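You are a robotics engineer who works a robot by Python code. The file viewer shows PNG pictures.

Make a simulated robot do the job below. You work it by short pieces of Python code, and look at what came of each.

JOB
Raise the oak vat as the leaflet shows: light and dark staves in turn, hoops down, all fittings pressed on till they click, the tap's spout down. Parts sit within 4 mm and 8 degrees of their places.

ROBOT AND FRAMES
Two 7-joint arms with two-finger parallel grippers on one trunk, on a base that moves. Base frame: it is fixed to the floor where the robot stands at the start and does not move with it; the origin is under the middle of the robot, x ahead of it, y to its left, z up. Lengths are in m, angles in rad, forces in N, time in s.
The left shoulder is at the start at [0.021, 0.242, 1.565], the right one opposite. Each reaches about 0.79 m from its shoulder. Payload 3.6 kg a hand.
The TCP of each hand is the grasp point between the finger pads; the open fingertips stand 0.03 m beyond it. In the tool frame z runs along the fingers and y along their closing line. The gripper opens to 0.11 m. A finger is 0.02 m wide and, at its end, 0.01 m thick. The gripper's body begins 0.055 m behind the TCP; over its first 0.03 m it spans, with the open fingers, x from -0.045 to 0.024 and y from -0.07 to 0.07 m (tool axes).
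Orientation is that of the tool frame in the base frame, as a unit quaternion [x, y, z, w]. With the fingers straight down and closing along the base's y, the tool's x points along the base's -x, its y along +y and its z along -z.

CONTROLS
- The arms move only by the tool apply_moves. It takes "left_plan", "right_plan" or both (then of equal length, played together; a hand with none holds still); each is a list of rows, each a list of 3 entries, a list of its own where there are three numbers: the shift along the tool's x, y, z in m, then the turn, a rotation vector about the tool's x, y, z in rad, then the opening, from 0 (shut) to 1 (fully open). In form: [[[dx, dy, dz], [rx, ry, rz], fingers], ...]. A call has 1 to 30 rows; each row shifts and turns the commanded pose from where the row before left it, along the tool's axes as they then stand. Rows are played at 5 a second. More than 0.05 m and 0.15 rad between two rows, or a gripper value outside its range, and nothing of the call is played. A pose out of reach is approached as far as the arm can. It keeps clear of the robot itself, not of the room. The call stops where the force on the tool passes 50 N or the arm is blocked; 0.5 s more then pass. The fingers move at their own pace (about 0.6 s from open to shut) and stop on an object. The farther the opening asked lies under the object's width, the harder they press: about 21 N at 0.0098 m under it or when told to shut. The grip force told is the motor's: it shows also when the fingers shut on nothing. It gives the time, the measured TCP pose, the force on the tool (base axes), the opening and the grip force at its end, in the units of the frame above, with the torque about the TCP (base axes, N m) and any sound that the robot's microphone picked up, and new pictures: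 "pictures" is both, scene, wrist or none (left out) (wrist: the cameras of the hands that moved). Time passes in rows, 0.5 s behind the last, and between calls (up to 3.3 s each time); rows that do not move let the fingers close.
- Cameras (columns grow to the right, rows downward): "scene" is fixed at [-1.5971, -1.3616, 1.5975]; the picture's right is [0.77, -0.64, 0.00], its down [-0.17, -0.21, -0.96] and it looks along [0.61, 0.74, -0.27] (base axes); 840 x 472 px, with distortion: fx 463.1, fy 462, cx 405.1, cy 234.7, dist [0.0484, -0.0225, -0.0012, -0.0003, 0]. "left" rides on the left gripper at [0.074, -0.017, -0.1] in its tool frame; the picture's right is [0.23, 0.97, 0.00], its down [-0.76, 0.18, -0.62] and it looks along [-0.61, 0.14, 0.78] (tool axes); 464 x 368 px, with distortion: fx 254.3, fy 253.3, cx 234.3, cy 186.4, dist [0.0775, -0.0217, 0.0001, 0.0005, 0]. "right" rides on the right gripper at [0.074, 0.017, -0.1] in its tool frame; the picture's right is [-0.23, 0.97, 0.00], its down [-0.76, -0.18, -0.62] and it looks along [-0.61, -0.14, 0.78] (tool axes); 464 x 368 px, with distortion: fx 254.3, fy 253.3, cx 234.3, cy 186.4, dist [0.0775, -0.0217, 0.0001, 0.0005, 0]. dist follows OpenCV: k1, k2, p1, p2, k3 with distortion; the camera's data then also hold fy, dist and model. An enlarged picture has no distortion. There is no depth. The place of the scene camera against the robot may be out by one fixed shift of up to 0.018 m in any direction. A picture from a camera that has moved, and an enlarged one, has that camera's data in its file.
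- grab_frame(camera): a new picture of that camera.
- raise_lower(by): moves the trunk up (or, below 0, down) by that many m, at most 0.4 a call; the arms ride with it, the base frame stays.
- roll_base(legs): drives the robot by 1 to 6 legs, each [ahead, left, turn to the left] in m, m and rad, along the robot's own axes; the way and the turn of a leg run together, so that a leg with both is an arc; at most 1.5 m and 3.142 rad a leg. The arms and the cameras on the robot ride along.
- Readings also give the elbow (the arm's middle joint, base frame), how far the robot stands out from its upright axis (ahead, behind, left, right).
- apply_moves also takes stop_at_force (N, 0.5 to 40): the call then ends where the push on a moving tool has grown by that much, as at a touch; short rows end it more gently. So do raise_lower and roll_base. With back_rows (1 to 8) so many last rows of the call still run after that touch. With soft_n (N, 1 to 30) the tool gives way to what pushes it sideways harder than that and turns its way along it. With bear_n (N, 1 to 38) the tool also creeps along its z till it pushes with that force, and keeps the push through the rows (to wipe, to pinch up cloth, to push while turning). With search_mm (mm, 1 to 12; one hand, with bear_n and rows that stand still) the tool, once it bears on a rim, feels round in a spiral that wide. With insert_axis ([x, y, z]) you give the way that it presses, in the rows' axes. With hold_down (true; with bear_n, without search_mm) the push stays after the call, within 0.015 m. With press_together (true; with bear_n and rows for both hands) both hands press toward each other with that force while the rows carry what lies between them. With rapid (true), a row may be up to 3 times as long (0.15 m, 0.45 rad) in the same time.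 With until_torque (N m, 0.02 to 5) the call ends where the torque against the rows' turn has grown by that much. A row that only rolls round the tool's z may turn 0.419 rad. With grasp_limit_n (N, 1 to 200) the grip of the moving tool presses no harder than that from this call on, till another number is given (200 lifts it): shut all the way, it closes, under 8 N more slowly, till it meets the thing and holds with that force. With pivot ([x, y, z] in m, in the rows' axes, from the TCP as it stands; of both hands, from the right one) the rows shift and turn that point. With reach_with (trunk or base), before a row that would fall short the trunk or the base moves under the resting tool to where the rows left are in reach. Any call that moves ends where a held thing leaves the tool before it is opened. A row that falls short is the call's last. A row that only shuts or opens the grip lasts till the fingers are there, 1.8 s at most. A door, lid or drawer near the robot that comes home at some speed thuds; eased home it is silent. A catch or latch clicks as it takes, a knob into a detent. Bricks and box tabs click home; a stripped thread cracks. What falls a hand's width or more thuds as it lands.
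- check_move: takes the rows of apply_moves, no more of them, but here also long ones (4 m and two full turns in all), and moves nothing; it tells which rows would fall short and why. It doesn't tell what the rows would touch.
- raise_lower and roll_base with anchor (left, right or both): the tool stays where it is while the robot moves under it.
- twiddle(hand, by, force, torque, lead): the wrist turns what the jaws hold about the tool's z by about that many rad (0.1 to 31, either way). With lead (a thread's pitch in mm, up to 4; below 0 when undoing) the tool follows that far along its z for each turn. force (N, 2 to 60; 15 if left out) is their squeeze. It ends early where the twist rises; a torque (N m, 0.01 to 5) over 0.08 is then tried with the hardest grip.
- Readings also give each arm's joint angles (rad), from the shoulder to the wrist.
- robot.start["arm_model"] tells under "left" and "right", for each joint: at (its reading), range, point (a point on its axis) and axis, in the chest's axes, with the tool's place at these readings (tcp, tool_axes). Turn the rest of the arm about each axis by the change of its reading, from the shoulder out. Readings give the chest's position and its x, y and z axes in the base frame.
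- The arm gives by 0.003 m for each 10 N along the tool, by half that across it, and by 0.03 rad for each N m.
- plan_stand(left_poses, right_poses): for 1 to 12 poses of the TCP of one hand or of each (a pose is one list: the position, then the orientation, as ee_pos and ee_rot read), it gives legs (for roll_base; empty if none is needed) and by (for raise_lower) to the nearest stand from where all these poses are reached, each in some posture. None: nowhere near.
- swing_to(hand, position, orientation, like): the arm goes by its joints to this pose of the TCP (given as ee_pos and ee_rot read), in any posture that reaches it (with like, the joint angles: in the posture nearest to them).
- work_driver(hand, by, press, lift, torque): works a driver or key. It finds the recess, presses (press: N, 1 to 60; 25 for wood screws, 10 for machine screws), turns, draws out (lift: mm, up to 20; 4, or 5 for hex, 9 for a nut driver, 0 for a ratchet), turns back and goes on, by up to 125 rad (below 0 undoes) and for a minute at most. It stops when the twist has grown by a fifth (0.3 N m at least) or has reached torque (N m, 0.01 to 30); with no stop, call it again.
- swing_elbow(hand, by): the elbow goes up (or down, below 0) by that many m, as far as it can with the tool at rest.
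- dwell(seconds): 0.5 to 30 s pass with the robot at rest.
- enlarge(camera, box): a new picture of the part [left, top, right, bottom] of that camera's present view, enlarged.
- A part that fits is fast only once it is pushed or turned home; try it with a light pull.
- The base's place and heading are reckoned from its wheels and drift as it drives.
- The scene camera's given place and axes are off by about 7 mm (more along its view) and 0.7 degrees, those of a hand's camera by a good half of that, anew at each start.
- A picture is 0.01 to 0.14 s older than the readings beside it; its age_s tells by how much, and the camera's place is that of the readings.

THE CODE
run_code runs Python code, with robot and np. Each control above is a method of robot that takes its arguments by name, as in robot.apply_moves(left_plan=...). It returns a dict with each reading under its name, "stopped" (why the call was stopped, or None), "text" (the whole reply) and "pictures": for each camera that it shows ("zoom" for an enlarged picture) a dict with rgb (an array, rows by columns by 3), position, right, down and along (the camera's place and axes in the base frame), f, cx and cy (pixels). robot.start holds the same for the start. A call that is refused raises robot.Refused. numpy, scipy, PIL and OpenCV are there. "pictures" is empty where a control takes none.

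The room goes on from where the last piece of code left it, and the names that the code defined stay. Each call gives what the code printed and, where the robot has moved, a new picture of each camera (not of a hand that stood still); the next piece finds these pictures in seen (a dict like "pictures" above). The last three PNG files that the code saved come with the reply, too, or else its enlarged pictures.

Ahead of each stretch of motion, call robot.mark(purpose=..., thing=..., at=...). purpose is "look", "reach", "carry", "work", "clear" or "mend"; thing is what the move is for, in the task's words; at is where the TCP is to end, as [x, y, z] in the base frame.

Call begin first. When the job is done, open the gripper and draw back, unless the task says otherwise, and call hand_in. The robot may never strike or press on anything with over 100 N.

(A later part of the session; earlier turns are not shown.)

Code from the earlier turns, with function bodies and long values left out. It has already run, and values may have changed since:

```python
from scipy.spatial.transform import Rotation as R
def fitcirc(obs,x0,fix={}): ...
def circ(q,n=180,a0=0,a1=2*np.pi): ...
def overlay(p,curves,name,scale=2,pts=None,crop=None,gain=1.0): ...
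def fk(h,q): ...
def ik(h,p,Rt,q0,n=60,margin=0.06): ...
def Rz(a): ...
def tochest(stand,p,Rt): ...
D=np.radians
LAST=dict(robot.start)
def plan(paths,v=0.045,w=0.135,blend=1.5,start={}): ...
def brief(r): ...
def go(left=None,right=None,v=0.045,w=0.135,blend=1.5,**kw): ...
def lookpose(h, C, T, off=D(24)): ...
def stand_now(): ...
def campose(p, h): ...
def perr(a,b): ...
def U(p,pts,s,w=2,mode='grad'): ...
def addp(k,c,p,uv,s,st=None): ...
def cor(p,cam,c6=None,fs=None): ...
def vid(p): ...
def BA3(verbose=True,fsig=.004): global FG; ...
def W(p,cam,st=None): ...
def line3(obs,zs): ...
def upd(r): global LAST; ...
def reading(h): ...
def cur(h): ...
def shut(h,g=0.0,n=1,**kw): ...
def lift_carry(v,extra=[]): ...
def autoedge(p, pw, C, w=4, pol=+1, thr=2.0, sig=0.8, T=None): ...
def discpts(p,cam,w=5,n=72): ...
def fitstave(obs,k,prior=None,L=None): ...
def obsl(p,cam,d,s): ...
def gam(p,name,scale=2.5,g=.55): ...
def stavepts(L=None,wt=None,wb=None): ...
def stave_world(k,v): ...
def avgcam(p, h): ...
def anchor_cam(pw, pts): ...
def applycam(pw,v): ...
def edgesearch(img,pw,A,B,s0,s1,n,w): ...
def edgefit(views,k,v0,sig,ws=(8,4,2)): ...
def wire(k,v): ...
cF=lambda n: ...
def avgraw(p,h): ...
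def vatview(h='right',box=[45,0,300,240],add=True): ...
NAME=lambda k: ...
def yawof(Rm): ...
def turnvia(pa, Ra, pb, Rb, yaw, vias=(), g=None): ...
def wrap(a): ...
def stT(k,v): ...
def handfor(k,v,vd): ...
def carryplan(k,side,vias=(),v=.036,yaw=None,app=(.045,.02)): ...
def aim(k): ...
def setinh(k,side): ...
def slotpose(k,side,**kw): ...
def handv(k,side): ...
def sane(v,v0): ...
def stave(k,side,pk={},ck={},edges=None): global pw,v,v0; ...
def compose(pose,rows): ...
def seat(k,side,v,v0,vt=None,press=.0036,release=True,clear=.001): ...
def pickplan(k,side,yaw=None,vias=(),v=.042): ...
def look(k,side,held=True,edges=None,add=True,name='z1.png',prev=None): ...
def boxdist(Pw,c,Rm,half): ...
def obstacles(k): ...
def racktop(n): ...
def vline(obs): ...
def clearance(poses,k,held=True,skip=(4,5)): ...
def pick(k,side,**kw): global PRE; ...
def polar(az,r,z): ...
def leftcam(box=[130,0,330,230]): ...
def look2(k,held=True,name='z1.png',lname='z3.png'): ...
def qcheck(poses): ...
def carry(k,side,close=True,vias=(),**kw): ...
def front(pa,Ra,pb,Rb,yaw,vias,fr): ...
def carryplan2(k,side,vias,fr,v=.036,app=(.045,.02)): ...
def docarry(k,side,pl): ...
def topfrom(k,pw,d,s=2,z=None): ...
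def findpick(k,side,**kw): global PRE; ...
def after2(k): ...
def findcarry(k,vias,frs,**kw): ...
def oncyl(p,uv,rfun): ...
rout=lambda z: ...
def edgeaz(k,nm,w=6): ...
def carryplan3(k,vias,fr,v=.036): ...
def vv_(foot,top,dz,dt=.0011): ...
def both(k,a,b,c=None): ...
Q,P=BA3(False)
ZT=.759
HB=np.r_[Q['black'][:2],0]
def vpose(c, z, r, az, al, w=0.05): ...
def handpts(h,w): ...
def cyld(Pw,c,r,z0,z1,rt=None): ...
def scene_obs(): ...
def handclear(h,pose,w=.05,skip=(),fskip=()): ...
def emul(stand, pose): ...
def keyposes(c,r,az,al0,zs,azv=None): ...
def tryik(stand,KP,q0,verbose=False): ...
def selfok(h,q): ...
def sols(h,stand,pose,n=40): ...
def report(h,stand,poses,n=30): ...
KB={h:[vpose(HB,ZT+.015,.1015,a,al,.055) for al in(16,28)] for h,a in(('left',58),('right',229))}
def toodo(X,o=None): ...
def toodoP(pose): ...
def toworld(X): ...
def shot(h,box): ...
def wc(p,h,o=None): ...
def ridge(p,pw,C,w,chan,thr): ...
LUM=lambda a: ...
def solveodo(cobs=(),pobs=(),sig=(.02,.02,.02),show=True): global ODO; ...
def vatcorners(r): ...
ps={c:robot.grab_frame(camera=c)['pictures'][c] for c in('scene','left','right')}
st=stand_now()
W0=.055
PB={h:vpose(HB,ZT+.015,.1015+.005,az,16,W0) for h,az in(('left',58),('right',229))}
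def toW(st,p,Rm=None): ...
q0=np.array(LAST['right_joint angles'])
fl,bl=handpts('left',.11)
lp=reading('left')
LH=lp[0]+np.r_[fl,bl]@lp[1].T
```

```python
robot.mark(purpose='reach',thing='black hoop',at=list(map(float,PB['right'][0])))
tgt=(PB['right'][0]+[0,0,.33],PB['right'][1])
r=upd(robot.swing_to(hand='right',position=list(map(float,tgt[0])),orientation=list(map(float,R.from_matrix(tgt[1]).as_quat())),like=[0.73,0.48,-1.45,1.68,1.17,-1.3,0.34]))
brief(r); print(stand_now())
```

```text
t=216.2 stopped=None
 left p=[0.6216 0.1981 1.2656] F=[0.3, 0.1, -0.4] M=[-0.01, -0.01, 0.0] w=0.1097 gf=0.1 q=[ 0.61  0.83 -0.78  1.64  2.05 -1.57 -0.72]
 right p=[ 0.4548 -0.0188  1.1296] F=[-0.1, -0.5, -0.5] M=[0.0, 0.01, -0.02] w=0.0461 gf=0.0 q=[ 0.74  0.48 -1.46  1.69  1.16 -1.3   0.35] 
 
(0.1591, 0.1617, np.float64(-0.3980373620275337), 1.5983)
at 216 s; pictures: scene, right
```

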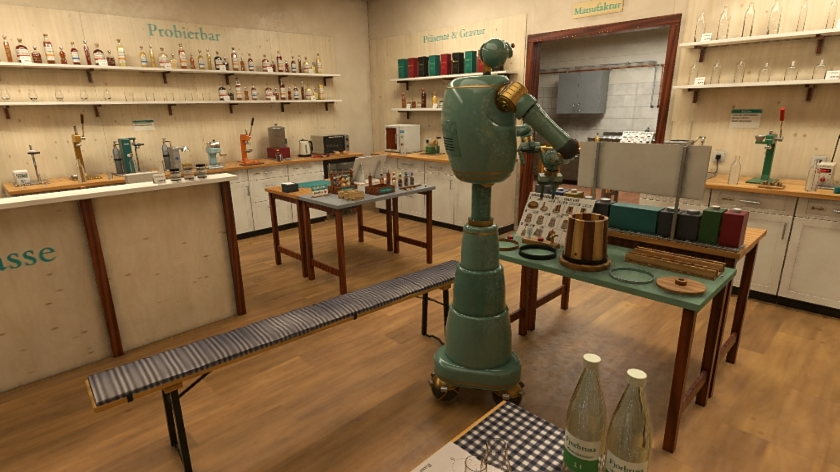

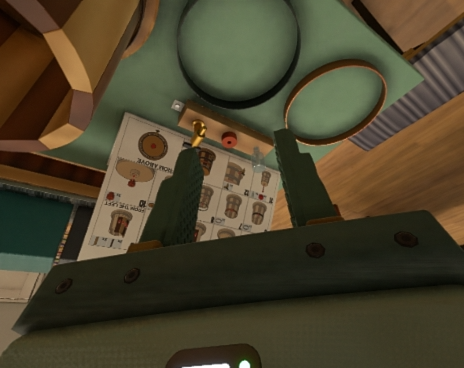

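```python
for dz in(.2,.12,.08,.06,.04,.02,0):
    print(dz,[handclear(h,(PB[h][0]+[0,0,dz],PB[h][1]),W0,fskip=('black','table')) for h in PB])
pp=plan({'left':[(PB['left'][0]+[0,0,.33],PB['left'][1],.5)]},v=.04,w=.12); print(len(pp['left']),qcheck(pp))
```

```text
0.2 [[('tap', 136), ('lock', 137), ('bung', 164)], [('vat', 47), ('plate', 181), ('tap', 224)]]
0.12 [[('tap', 69), ('lock', 80), ('bung', 88)], [('vat', 32), ('plate', 105), ('black', 188)]]
0.08 [[('tap', 49), ('bung', 53), ('block', 63)], [('vat', 30), ('plate', 69), ('black', 151)]]
0.06 [[('bung', 40), ('block', 46), ('tap', 47)], [('vat', 29), ('plate', 54), ('black', 131)]]
0.04 [[('block', 32), ('bung', 35), ('copper', 35)], [('vat', 28), ('plate', 43), ('black', 111)]]
0.02 [[('copper', 23), ('bung', 25), ('block', 27)], [('vat', 27), ('plate', 40), ('black', 92)]]
0 [[('block', 17), ('copper', 20), ('lock', 23)], [('vat', 26), ('plate', 31), ('black', 73)]]
6 every row is in reach
at 216 s; pictures: scene
```

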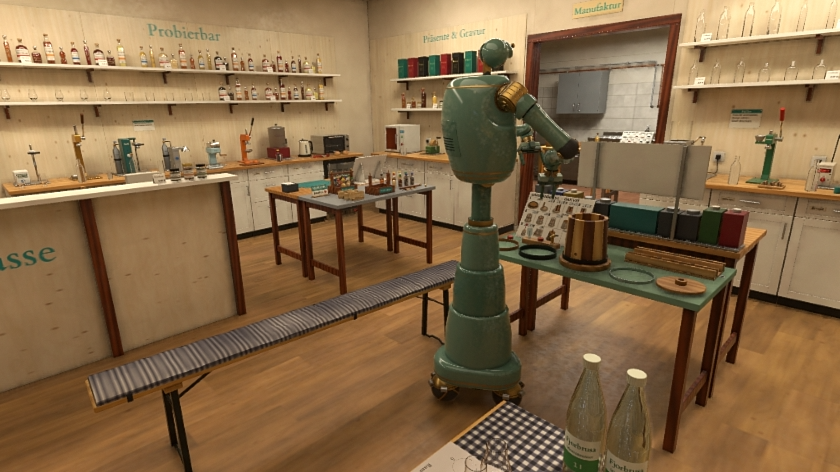

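```python
r=go(left=[(PB['left'][0]+[0,0,.33],PB['left'][1],.5)],right=[(PB['right'][0]+[0,0,.33],PB['right'][1],.5)],v=.04,w=.12,pictures='wrist')
for h in('left','right'):
    p=shot(h,[0,0,464,368]); pw=wc(p,h)
    overlay(pw,[circ(Q['black'])[::3],circ(Q['copper'])[::3],vatcorners(.0924),np.array([P['bung'],P['locktop'],P['cap']])],h+'.png',1.3)
print(Q, p['rgb'].shape)
```

```text
t=218.0 stopped=None
 left p=[0.5999 0.1744 1.1295] F=[0.0, 0.7, -0.6] M=[0.0, 0.0, 0.03] w=0.0552 gf=0.1 q=[ 0.57  0.6  -0.99  1.47  1.49 -1.5  -0.65]
 right p=[ 0.4551 -0.0185  1.1301] F=[0.2, 0.0, 0.5] M=[-0.04, -0.01, 0.01] w=0.0548 gf=0.1 q=[ 0.74  0.48 -1.46  1.69  1.17 -1.3   0.35] 
 left joints allow a turn about the tool's z of: [2.269, -3.665] | right joints allow a turn about the tool's z of: [3.142, -3.84]
 err left [ 1.  -0.6 -1.2] mm [ 0.07 -0.11  0.06] deg; rows 5
 err right [-0.2  0.5  0. ] mm [0.03 0.01 0.34] deg; rows 5
{'disc': array([ 0.5727, -0.1832,  0.8153,  0.0834]), 'h0': array([ 0.5726, -0.183 ,  0.8162,  0.1078]), 'galv': array([ 0.5714, -0.4267,  0.7743,  0.0946]), 'black': array([0.5345, 0.0721, 0.7866, 0.1   ]), 'lid': array([ 0.5916, -0.6301,  0.7784,  0.0942]), 'copper': array([0.5148, 0.3052, 0.7807, 0.0972]), 'h0b': array([ 0.5727, -0.1832,  0.7922,  0.1084]), 'h0i': array([ 0.5726, -0.1832,  0.7922,  0.1055]), 'discb': array([ 0.5727, -0.1832,  0.7922,  0.0872]), 'blackb': array([0.5347, 0.0724, 0.7585, 0.1019]), 'copperb': array([0.5147, 0.3054, 0.7594, 0.0993])} (374, 464, 3)
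at 218 s; pictures: scene, right, left, left.png, right.png
```

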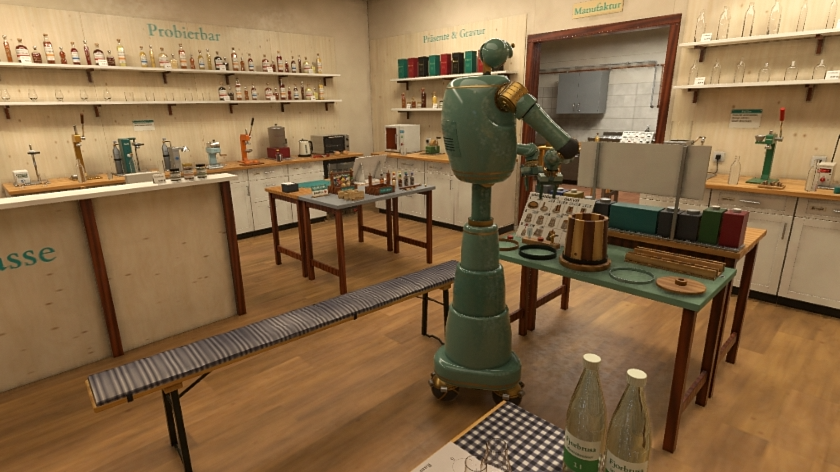

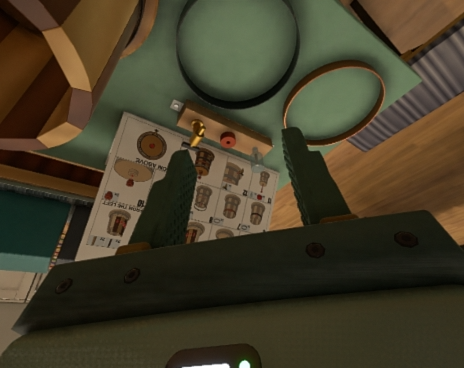

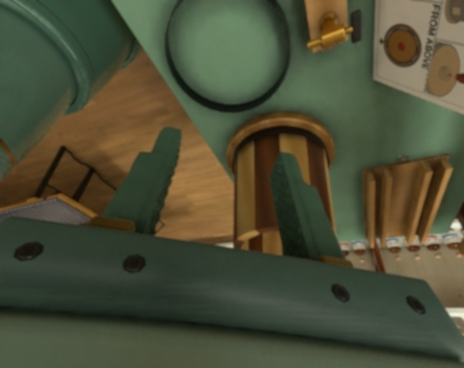

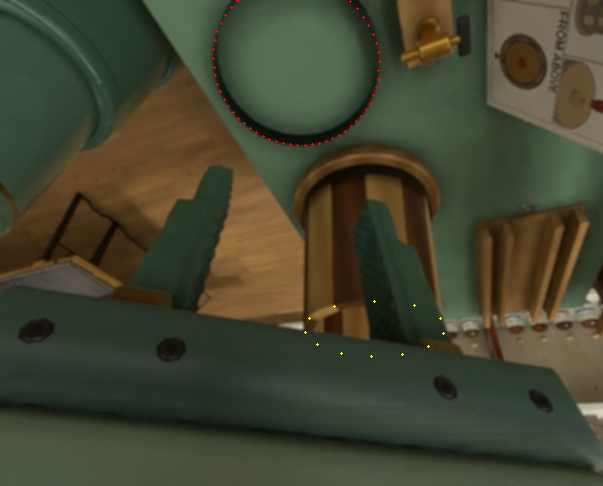

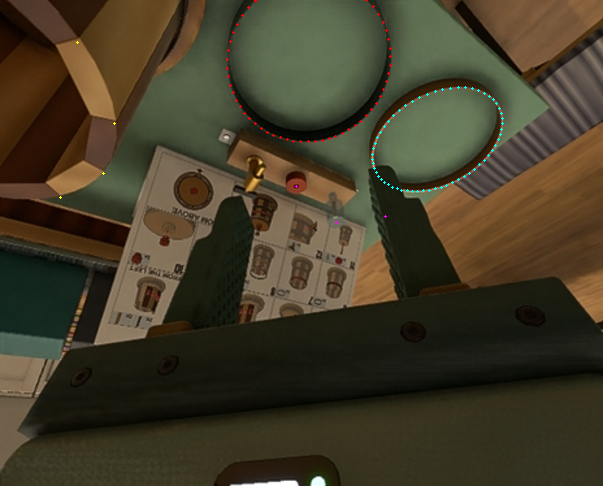

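```python
r=upd(robot.raise_lower(by=-0.288)); brief(r); print(stand_now())
SH={}
for h in('left','right'):
    p=shot(h,[0,0,464,368]); SH[h]=p; pw=wc(p,h)
    overlay(pw,[circ(Q['black'])[::3],circ(Q['blackb'])[::3],circ(Q['copper'])[::3],np.array([P['bung'],P['locktop'],P['cap']])],h+'.png',2,gain=1.3)
    print(h,cur(h)[0]-PB[h][0])
```

```text
t=222.1 stopped=None
 left p=[0.5991 0.1736 0.8422] F=[-0.2, 0.8, 0.0] M=[0.01, 0.0, -0.02] w=0.0552 gf=0.0 q=[ 0.64  0.66 -1.08  1.57  1.49 -1.44 -0.6 ]
 right p=[ 0.4555 -0.0192  0.8435] F=[-0.7, 0.5, 0.1] M=[0.01, 0.02, -0.03] w=0.0552 gf=0.1 q=[ 0.69  0.49 -1.37  1.76  1.12 -1.39  0.36] 
 
(0.1778, 0.1552, np.float64(-0.3981045601913719), 1.3119)
left [-0.0006 -0.0003  0.0419]
right [-0.0002  0.0001  0.043 ]
at 222 s; pictures: scene, right, left, left.png, right.png
```

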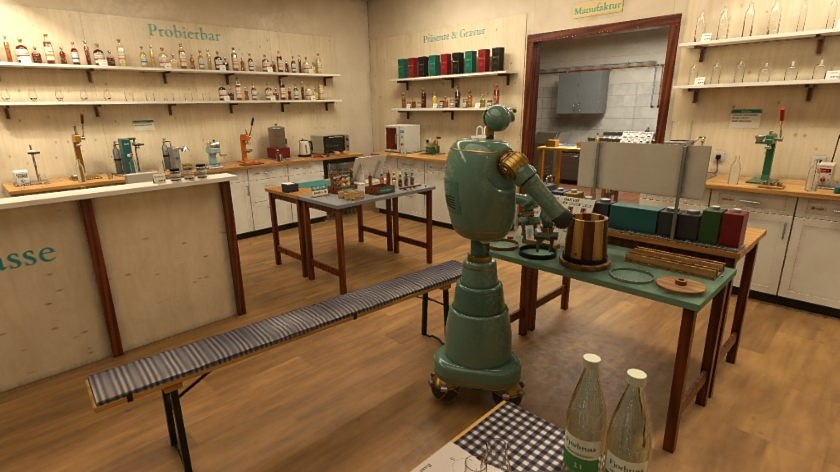

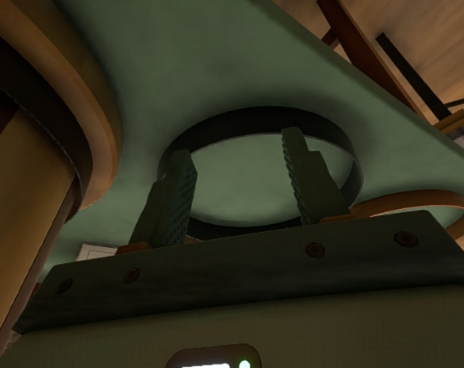

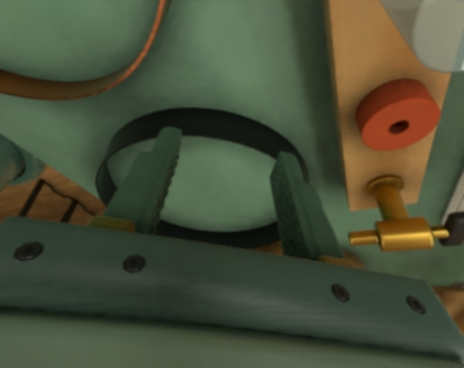

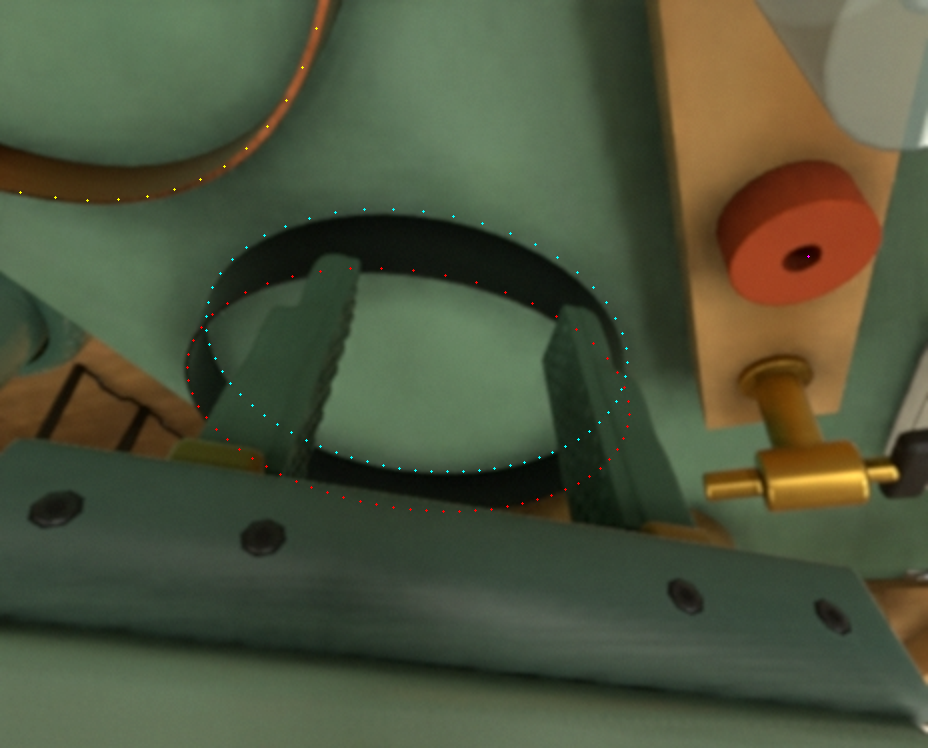

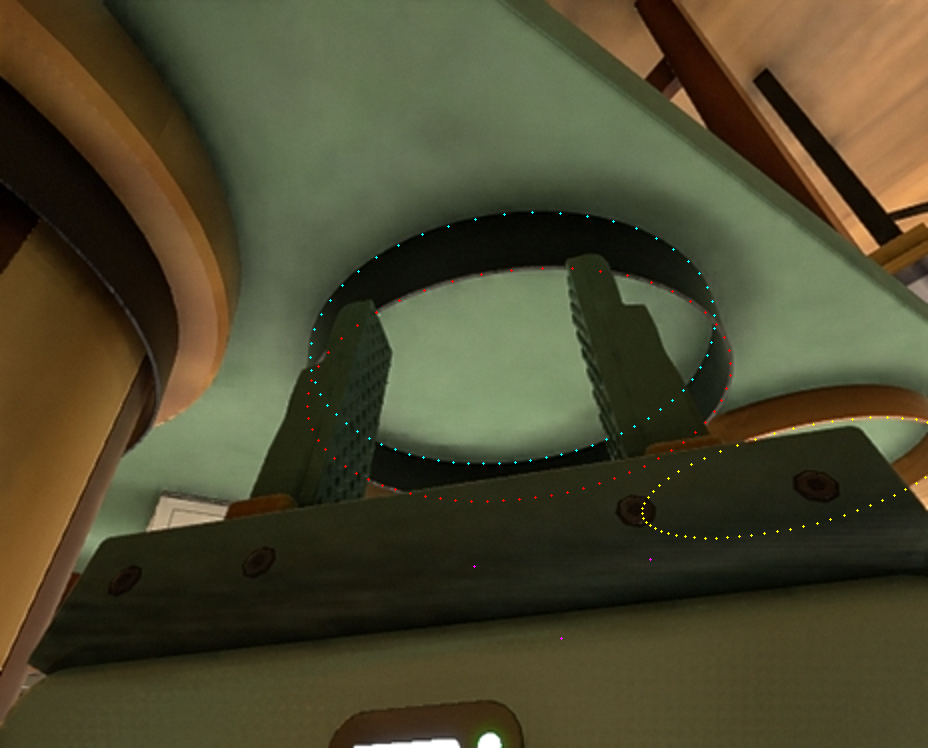

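```python
FIT={}
FIT['L1']=(wc(shot('left',[320,150,464,270]),'left')); FIT['L2']=wc(shot('left',[330,0,464,170]),'left')
r=go(left=[(PB['left'][0],PB['left'][1],.5)],right=[(PB['right'][0],PB['right'][1],.5)],v=.012,w=.1,blend=1,pictures='wrist',stop_at_force=6)
for h in('left','right'):
    p=shot(h,[0,0,464,368]); SH[h]=p; pw=wc(p,h)
    overlay(pw,[circ(Q['black'])[::3],circ(Q['blackb'])[::3]],h+'.png',2,gain=1.6)
FIT['L3']=wc(shot('left',[232,0,464,300]),'left')
```

```text
t=224.3 stopped=None
 left p=[0.5997 0.1743 0.7994] F=[-0.2, 0.7, -0.1] M=[0.01, -0.03, 0.02] w=0.0552 gf=0.0 q=[ 0.61  0.6  -1.08  1.41  1.44 -1.35 -0.73]
 right p=[ 0.4551 -0.0186  0.799 ] F=[0.0, 0.0, 0.0] M=[-0.04, 0.04, 0.02] w=0.0552 gf=0.0 q=[ 0.64  0.44 -1.38  1.61  1.04 -1.25  0.27] 
 left joints allow a turn about the tool's z of: [2.269, -3.665] | right joints allow a turn about the tool's z of: [3.316, -4.014]
 err left [ 0.1  0.1 -0.5] mm [ 0.06 -0.12 -0.4 ] deg; rows 5
 err right [ 0.   0.2 -1.4] mm [ 0.01  0.11 -0.18] deg; rows 5
at 224 s; pictures: scene, right, left, left.png, right.png
```

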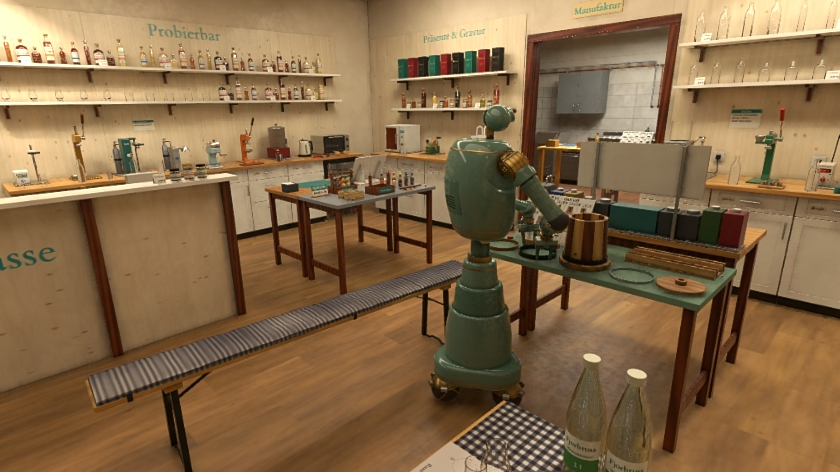

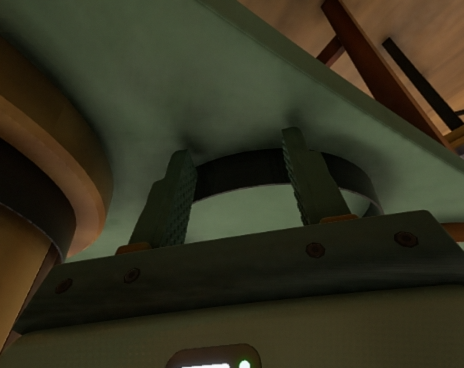

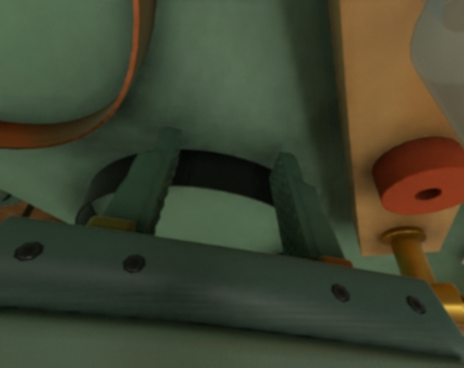

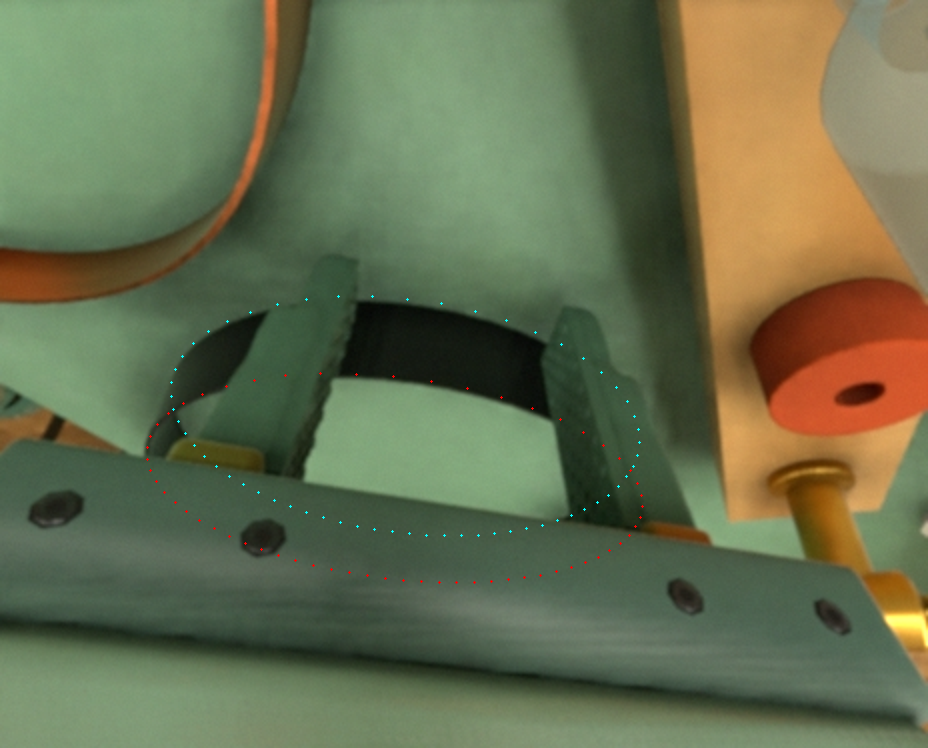

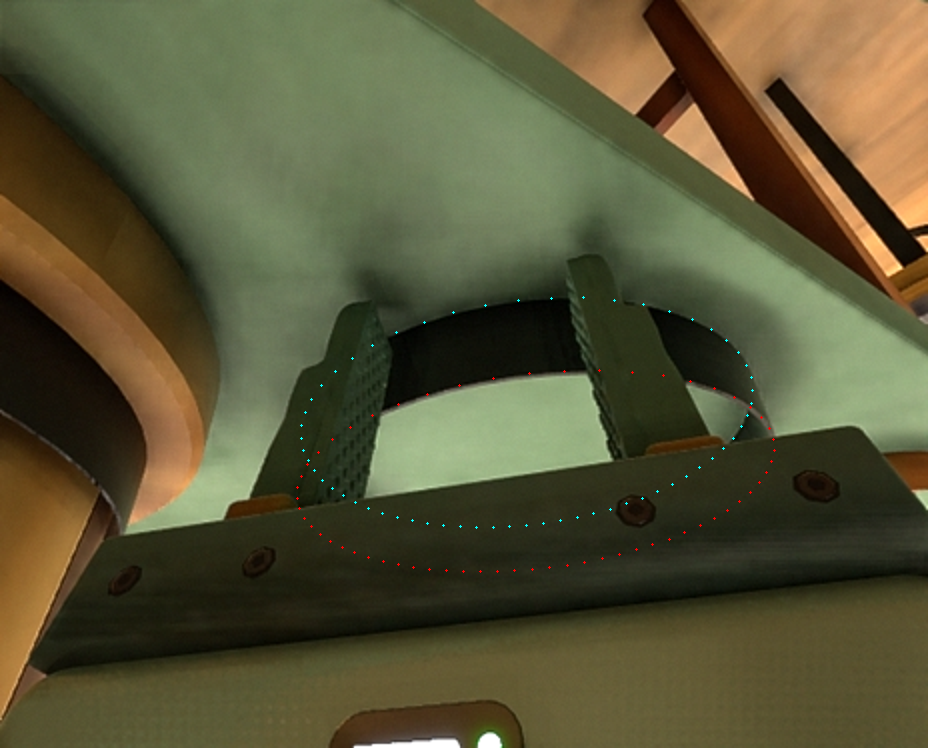

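```python
robot.mark(purpose='reach',thing='black hoop',at=list(map(float,KB['right'][0][0])))
pr=cur('right'); pl0=cur('left'); pr0=pr
mid=np.array([HB[0],HB[1],ZT+.014]); piv=pr[1].T@(mid-pr[0])
still=[[[0,0,0],[0,0,0],.5]]*5
r=upd(robot.apply_moves(left_plan=still,right_plan=still,press_together=True,bear_n=14,pivot=list(map(float,piv)),pictures='wrist')); brief(r)
for h,p0 in(('left',pl0),('right',pr0)):
    x,Rm=cur(h); print(h,((x-p0[0])*1e3).round(1),np.degrees(R.from_matrix(Rm@p0[1].T).as_rotvec()).round(2))
    p=shot(h,[0,0,464,368]); SH[h]=p; pw=wc(p,h)
    overlay(pw,[circ(Q['black'])[::3],circ(Q['blackb'])[::3]],h+'.png',2,gain=1.6)
```

```text
t=225.5 stopped=None
 left p=[0.5961 0.1708 0.7993] F=[8.0, 11.1, 0.2] M=[0.24, -0.22, 0.16] w=0.0559 gf=1.8 q=[ 0.61  0.59 -1.09  1.42  1.4  -1.36 -0.68]
 right p=[ 0.4589 -0.0137  0.7966] F=[-8.3, -9.4, 0.0] M=[-0.32, 0.23, -0.18] w=0.0560 gf=1.6 q=[ 0.64  0.41 -1.38  1.58  1.04 -1.28  0.29] 
 left joints allow a turn about the tool's z of: [2.269, -3.665] | right joints allow a turn about the tool's z of: [3.316, -4.014]
left [-2.4 -4.7  0.2] [ 0.94 -0.62  0.46]
right [ 3.5  4.9 -1.8] [-0.82  0.65 -0.32]
at 226 s; pictures: scene, right, left, left.png, right.png
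```

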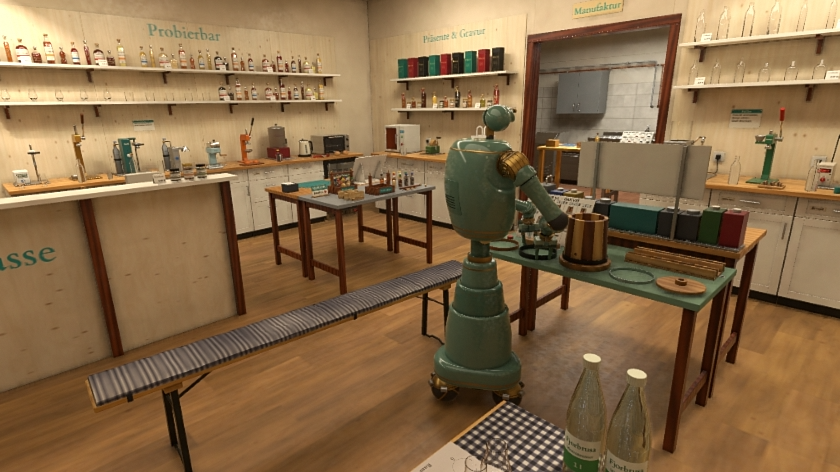

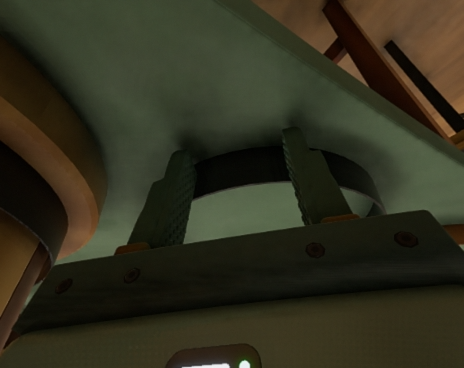

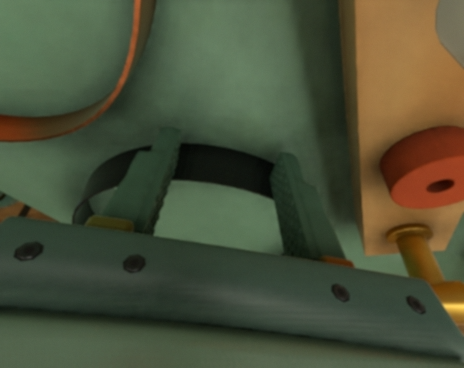

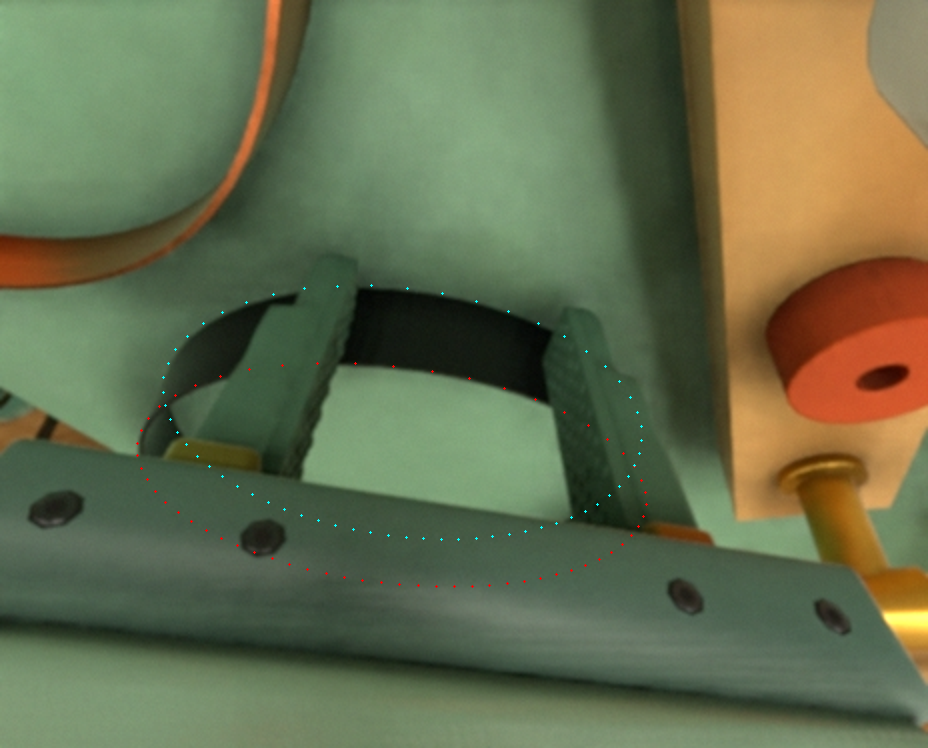

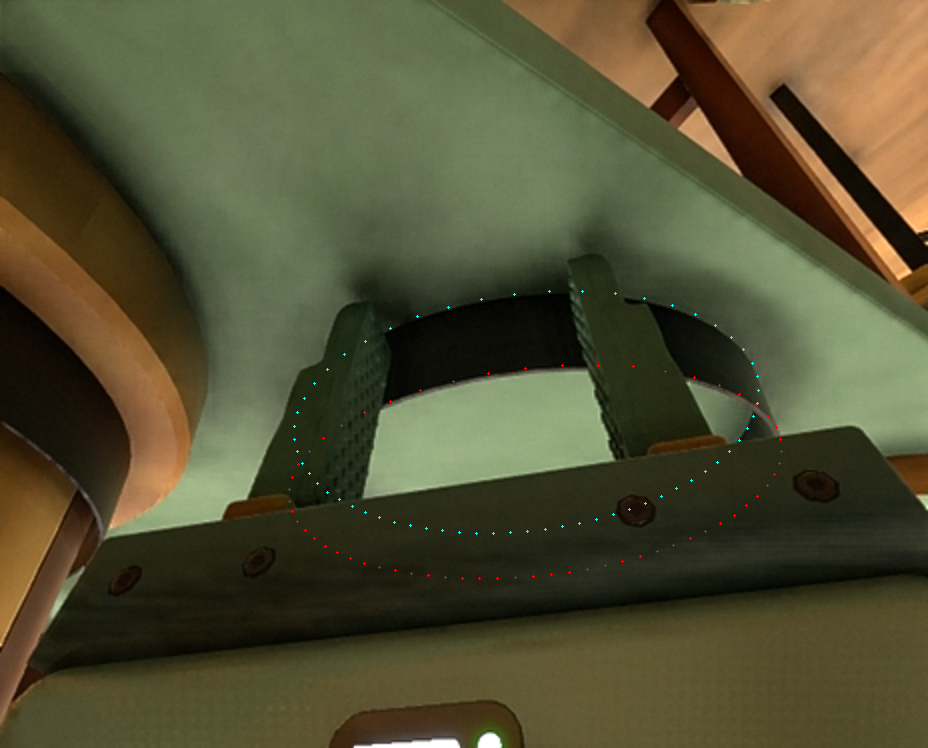

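```python
def ringpts(c,Rm,r,z,n=72):
    a=np.arange(n)*2*np.pi/n; return c+np.c_[r*np.cos(a),r*np.sin(a),np.full(n,z)]@Rm.T
HOOP={'black':dict(H=.0280,rt=.1000,rb=.1019),'copper':dict(H=.0215,rt=.0972,rb=.0993)}
def tippt(h,ps=None):
    x,Rm=ps or cur(h); return x+Rm@np.array([-.01,0,.03])
T0={h:tippt(h) for h in('left','right')}; G0={h:cur(h) for h in T0}
robot.mark(purpose='carry',thing='black hoop',at=[0.497,-0.270,0.915])
r=upd(robot.raise_lower(by=0.03)); brief(r)
d=np.mean([tippt(h)-T0[h] for h in T0],0); print({h:(tippt(h)-T0[h]).round(4) for h in T0})
c=np.array([HB[0],HB[1],0.7586])+d
for h in('left','right'):
    p=shot(h,[0,0,464,368]); SH[h]=p; pw=wc(p,h)
    overlay(pw,[ringpts(c,np.eye(3),.1,.028),ringpts(c,np.eye(3),.1019,0)],h+'.png',2,gain=1.6)
```

```text
t=226.6 stopped=None
 left p=[0.5914 0.1641 0.8294] F=[0.4, -0.2, -0.9] M=[-0.03, -0.02, 0.01] w=0.0550 gf=0.1 q=[ 0.61  0.58 -1.11  1.41  1.43 -1.34 -0.7 ]
 right p=[ 0.4618 -0.0101  0.8275] F=[0.8, 0.4, 0.1] M=[0.03, 0.01, 0.02] w=0.0549 gf=0.0 q=[ 0.57  0.39 -1.29  1.57  1.03 -1.32  0.23] 
 
{'left': array([-0.005 , -0.0061,  0.0299]), 'right': array([0.0035, 0.0048, 0.0312])}
at 227 s; pictures: scene, right, left, left.png, right.png
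```

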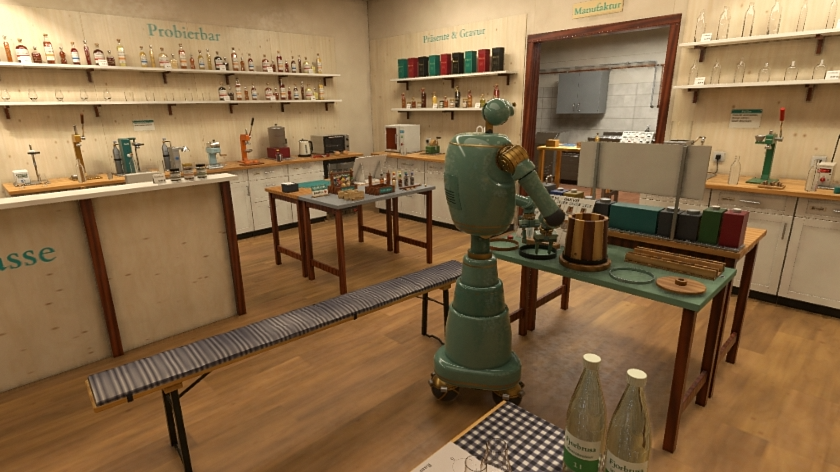

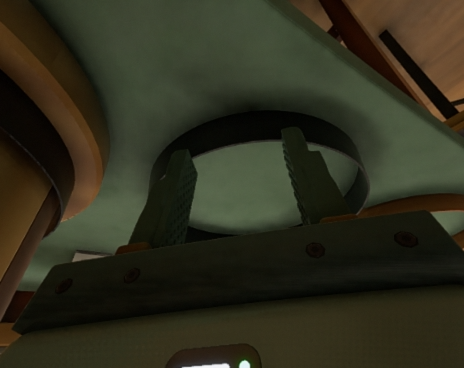

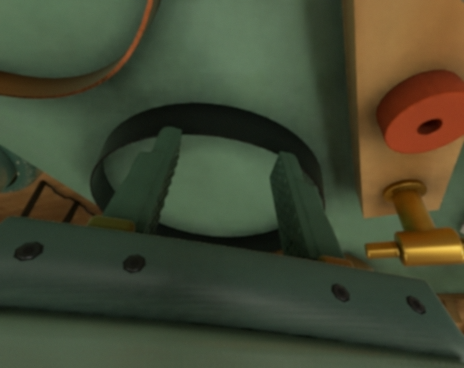

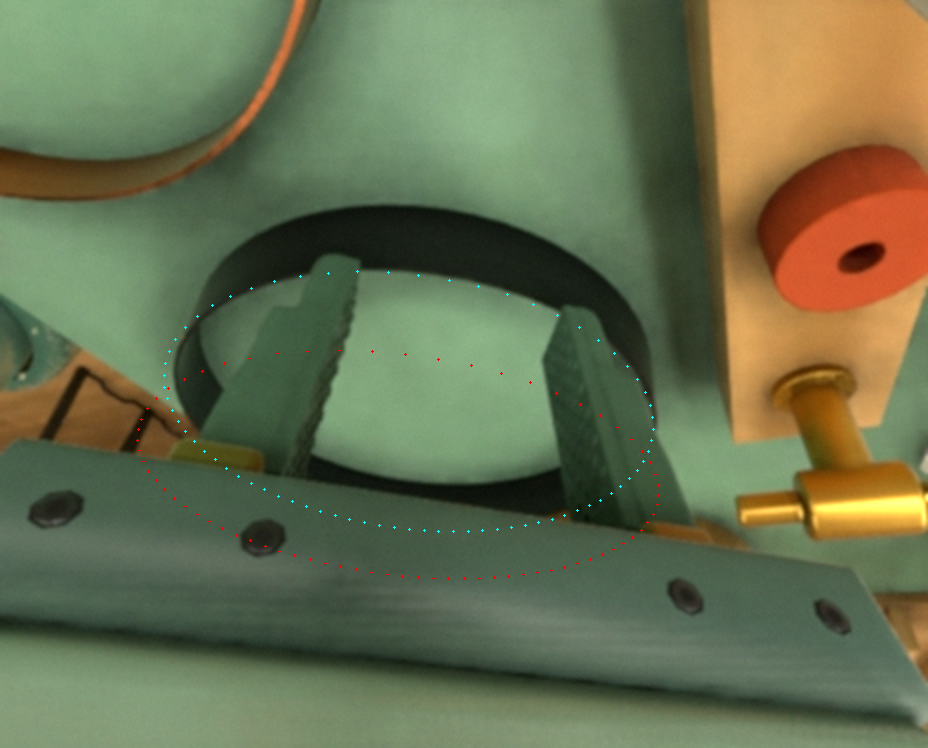

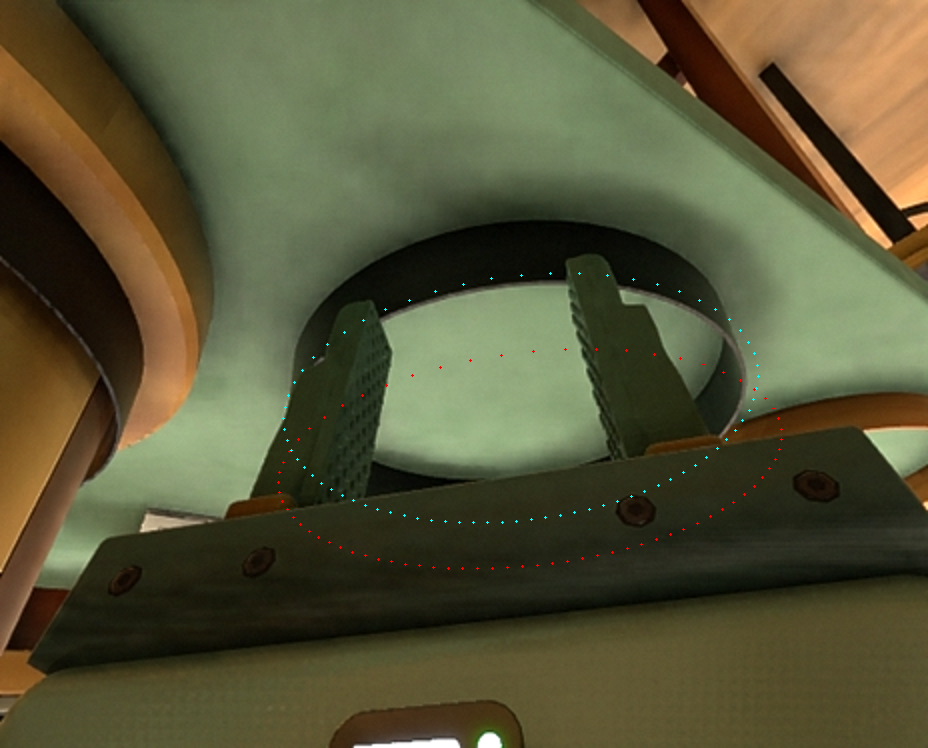

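```python
print(r['text'])
for h in('left','right'):
    pw=wc(SH[h],h)
    overlay(pw,[circ(Q['black'])[::3],circ(Q['blackb'])[::3]],h+'.png',2,gain=1.8)
z=shot('right',[140,110,340,260]); gam(z,'z.png',2,0.6)
```

```text
clock: 226.6
left_ee_pos: [0.5914, 0.1641, 0.8294]
left_ee_rot: [0.868, 0.477, -0.121, 0.067]
left_ft_force: [0.4, -0.2, -0.9]
left_moment: [-0.03, -0.02, 0.01]
left_gripper_width: 0.055
left_gripper_force: 0.1
left_joint angles: [0.613, 0.576, -1.11, 1.407, 1.431, -1.342, -0.702]
left_elbow: [0.4907, 0.4473, 1.1171]
right_ee_pos: [0.4618, -0.0101, 0.8275]
right_ee_rot: [-0.409, 0.902, 0.058, 0.126]
right_ft_force: [0.8, 0.4, 0.1]
right_moment: [0.03, 0.01, 0.02]
right_gripper_width: 0.0549
right_gripper_force: 0.0
right_joint angles: [0.574, 0.391, -1.288, 1.569, 1.035, -1.318, 0.229]
right_elbow: [0.2074, -0.2175, 1.0853]
trunk travel left (down, up): [-0.455, 0.308]
robot x, y, heading: [0.1594, 0.1638, -0.395]
stands out: [0.468, 0.277, 0.467, 0.405]
chest position: [0.1739, 0.1553, 1.3406]
chest axes: [[0.9208, -0.3872, -0.0459], [0.3876, 0.9218, 0.0], [0.0423, -0.0178, 0.9989]]
at 227 s; pictures: left.png, right.png, z.png
```

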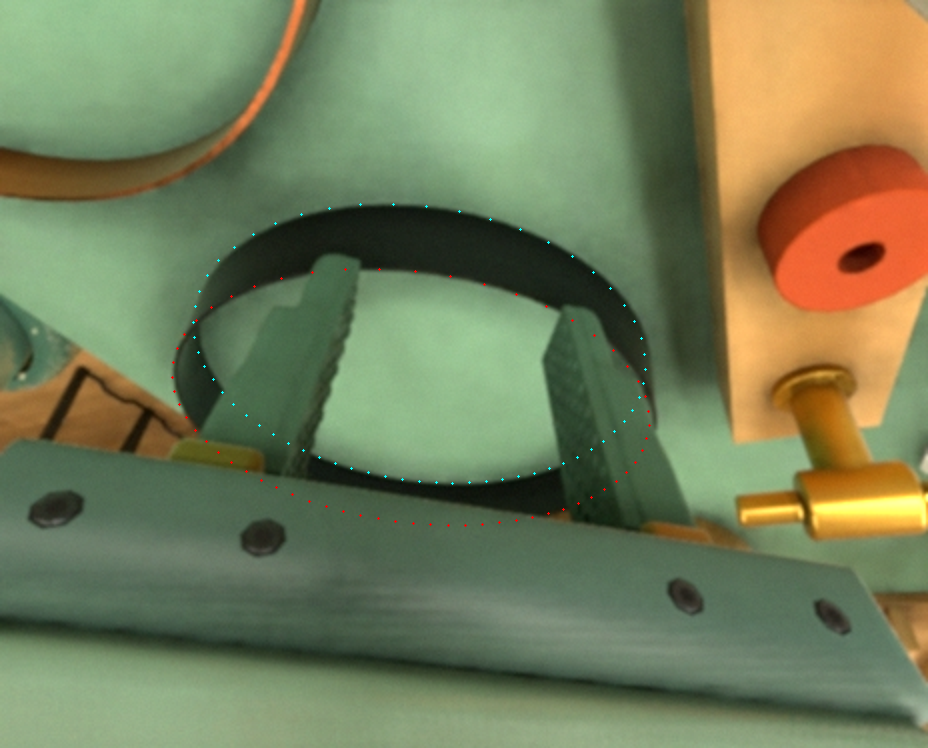

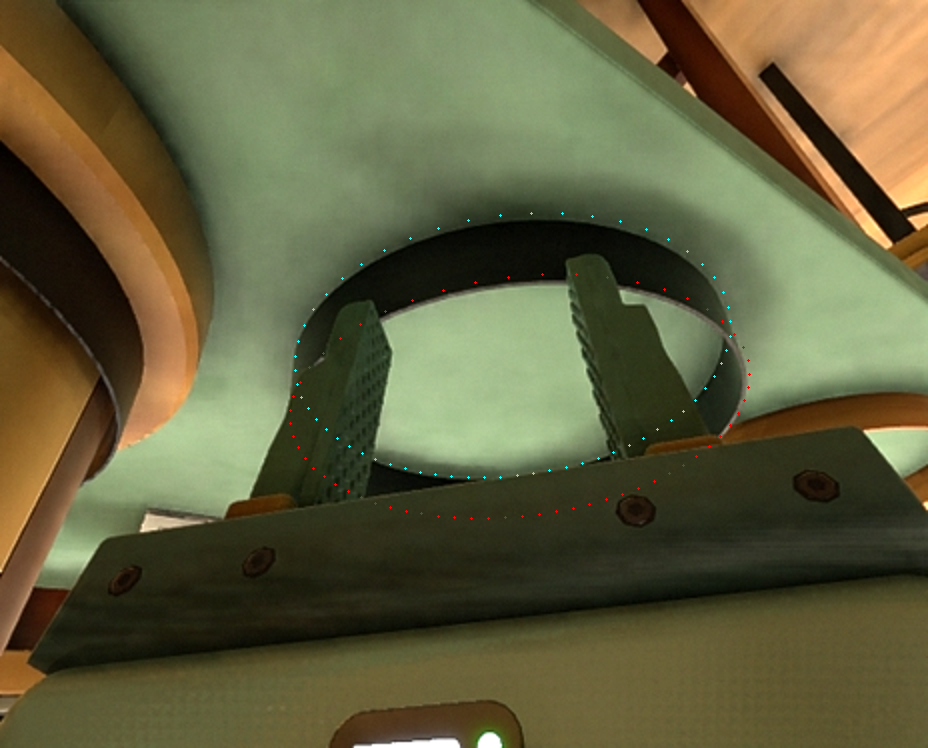

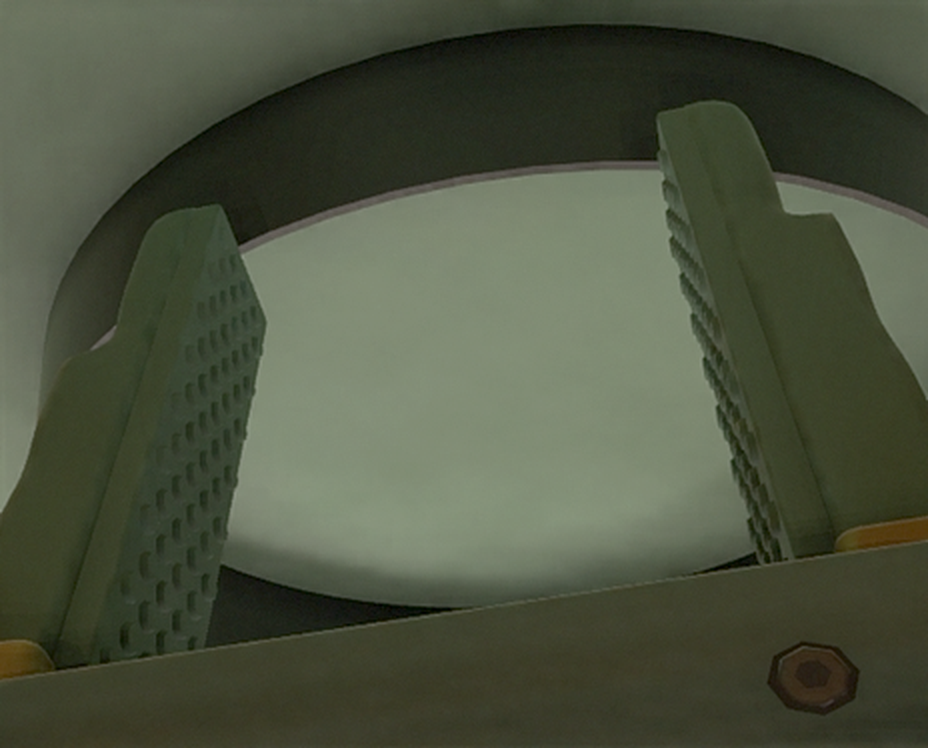

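```python
def sgn(p,pw,C,w,pol,thr=3): 
    a,o=autoedge(p,pw,C,w,pol,thr); return a
def arcpts(q,a0,a1,n=40):
    a=D(np.linspace(a0,a1,n)); return np.c_[q[0]+q[3]*np.cos(a),q[1]+q[3]*np.sin(a),np.full(n,q[2])]
qb=Q['blackb'].copy(); qb[:2]+=[.0015,.002]
obs=[]
for h,az in(('left',58),('right',229)):
    p=SH[h]; pw=wc(p,h); pts,o=autoedge(p,pw,arcpts(qb,az-65,az+65,60),5,0,3); obs.append((pw,pts))
    print(h,len(pts),fitcirc([(pw,pts)],qb,{'z':qb[2],'r':qb[3]}))
qf,e=fitcirc(obs,qb,{'z':qb[2]}); print(qf,e); HB2=qf[:2].copy()
def spose(c,ztip,rpad,az,w,side,tilt=2.):
    # straddle: the outer finger's pad face at radius rpad (at its tip); tool x is tangential (side=+1: az+90); tilt leans the hand's top inward
    a=D(az); n=np.array([np.cos(a),np.sin(a),0]); t=side*np.array([-np.sin(a),np.cos(a),0]); al=D(tilt)
    zt=np.array([0,0,-1.])*np.cos(al)+n*np.sin(al); Rm=np.c_[t,np.cross(zt,t),zt]; yo=n*np.cos(al)+np.array([0,0,1.])*np.sin(al)
    return np.array([c[0],c[1],ztip])+n*rpad-yo*w/2-zt*.03,Rm
AZH={'left':(55,1),'right':(235,-1)}
st=stand_now()
for w in(.002,.029):
    S={h:spose(HB2,.7726,.1012,AZH[h][0],w,AZH[h][1]) for h in AZH}
    print(w,[handclear(h,S[h],max(w,.025),fskip=('black','table')) for h in S])
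    pp=plan({h:[(S[h][0]+[0,0,.035],S[h][1],.25),(S[h][0],S[h][1],max(w/.11,.2))] for h in S},v=.03,w=.13); print(len(pp['left']),qcheck(pp))
for h in S: report(h,st,[S[h]])
```

```text
left 60 (array([0.5362, 0.0721, 0.7585, 0.1019]), 0.0002459317764233734)
right 60 (array([0.5376, 0.0729, 0.7585, 0.1019]), 0.00018142624296782096)
[0.5369 0.0725 0.7585 0.1014] 0.0003863620691468102
0.002 [[('lock', 30), ('tap', 35), ('block', 39)], [('vat', 32), ('plate', 53), ('black', 68)]]
16 every row is in reach
0.029 [[('tap', 36), ('lock', 43), ('block', 46)], [('vat', 35), ('plate', 57), ('black', 68)]]
16 every row is in reach
l 0  | +1: m=0.20 [ 0.2 -0.2 -0.1  1.3  2.4  1.8  2.5] | -1: m=0.80 [ 0.6  0.4 -1.2  1.3  1.2 -1.5  1.1]
r 0  | +1: m=0.17 [ 0.8  0.1 -1.6  1.2 -2.7  1.4 -2.1] | -1: m=0.50 [ 0.6  0.1 -1.3  1.2  1.1 -1.6  1.8]
at 227 s; pictures: scene
```

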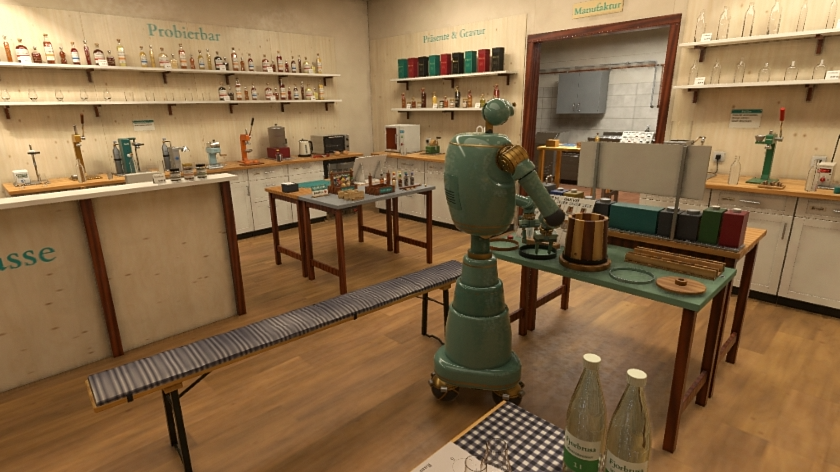

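```python
for w in(.034,.04,.05,.07,.09):
    S={h:spose(HB2,.7726,.1012,AZH[h][0],w,AZH[h][1]) for h in AZH}
    pp=plan({h:[(S[h][0]+[0,0,.035],S[h][1],.25),(S[h][0],S[h][1],max(w/.11,.2))] for h in S},v=.03,w=.13); print(w,qcheck(pp)[:400])
S={h:spose(HB2,.7726,.1012,AZH[h][0],.002,AZH[h][1]) for h in AZH}
pp=plan({h:[(S[h][0]+[0,0,.035],S[h][1],.25)] for h in S},v=.03,w=.135)
for i in range(0,len(pp['left']),2):
    out=[]
    for h in pp:
        x,Rm,g=pp[h][i]; f,b=handpts(h,g*.11); out.append((x+np.r_[f,b]@Rm.T,handclear(h,(x,Rm),g*.11)[:2]))
    print(i,out[0][1],out[1][1],'hand-hand',round(np.min(np.linalg.norm(out[0][0][:,None]-out[1][0][None],axis=2)),3))
print(qcheck(pp))
```

```text
0.034 every row is in reach
0.04 every row is in reach
0.05 every row is in reach
0.07 every row is in reach
0.09 every row is in reach
0 [('black', 15), ('copper', 33)] [('black', 15), ('vat', 29)] hand-hand 0.15
2 [('black', 14), ('block', 34)] [('black', 13), ('vat', 33)] hand-hand 0.124
4 [('black', 14), ('block', 34)] [('black', 13), ('vat', 32)] hand-hand 0.088
6 [('black', 16), ('lock', 35)] [('black', 15), ('vat', 23)] hand-hand 0.062
8 [('black', 17), ('block', 37)] [('black', 17), ('vat', 20)] hand-hand 0.047
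10 [('black', 19), ('block', 39)] [('black', 18), ('vat', 24)] hand-hand 0.044
12 [('black', 20), ('block', 44)] [('black', 20), ('vat', 32)] hand-hand 0.049
every row is in reach
at 227 s; pictures: scene
```

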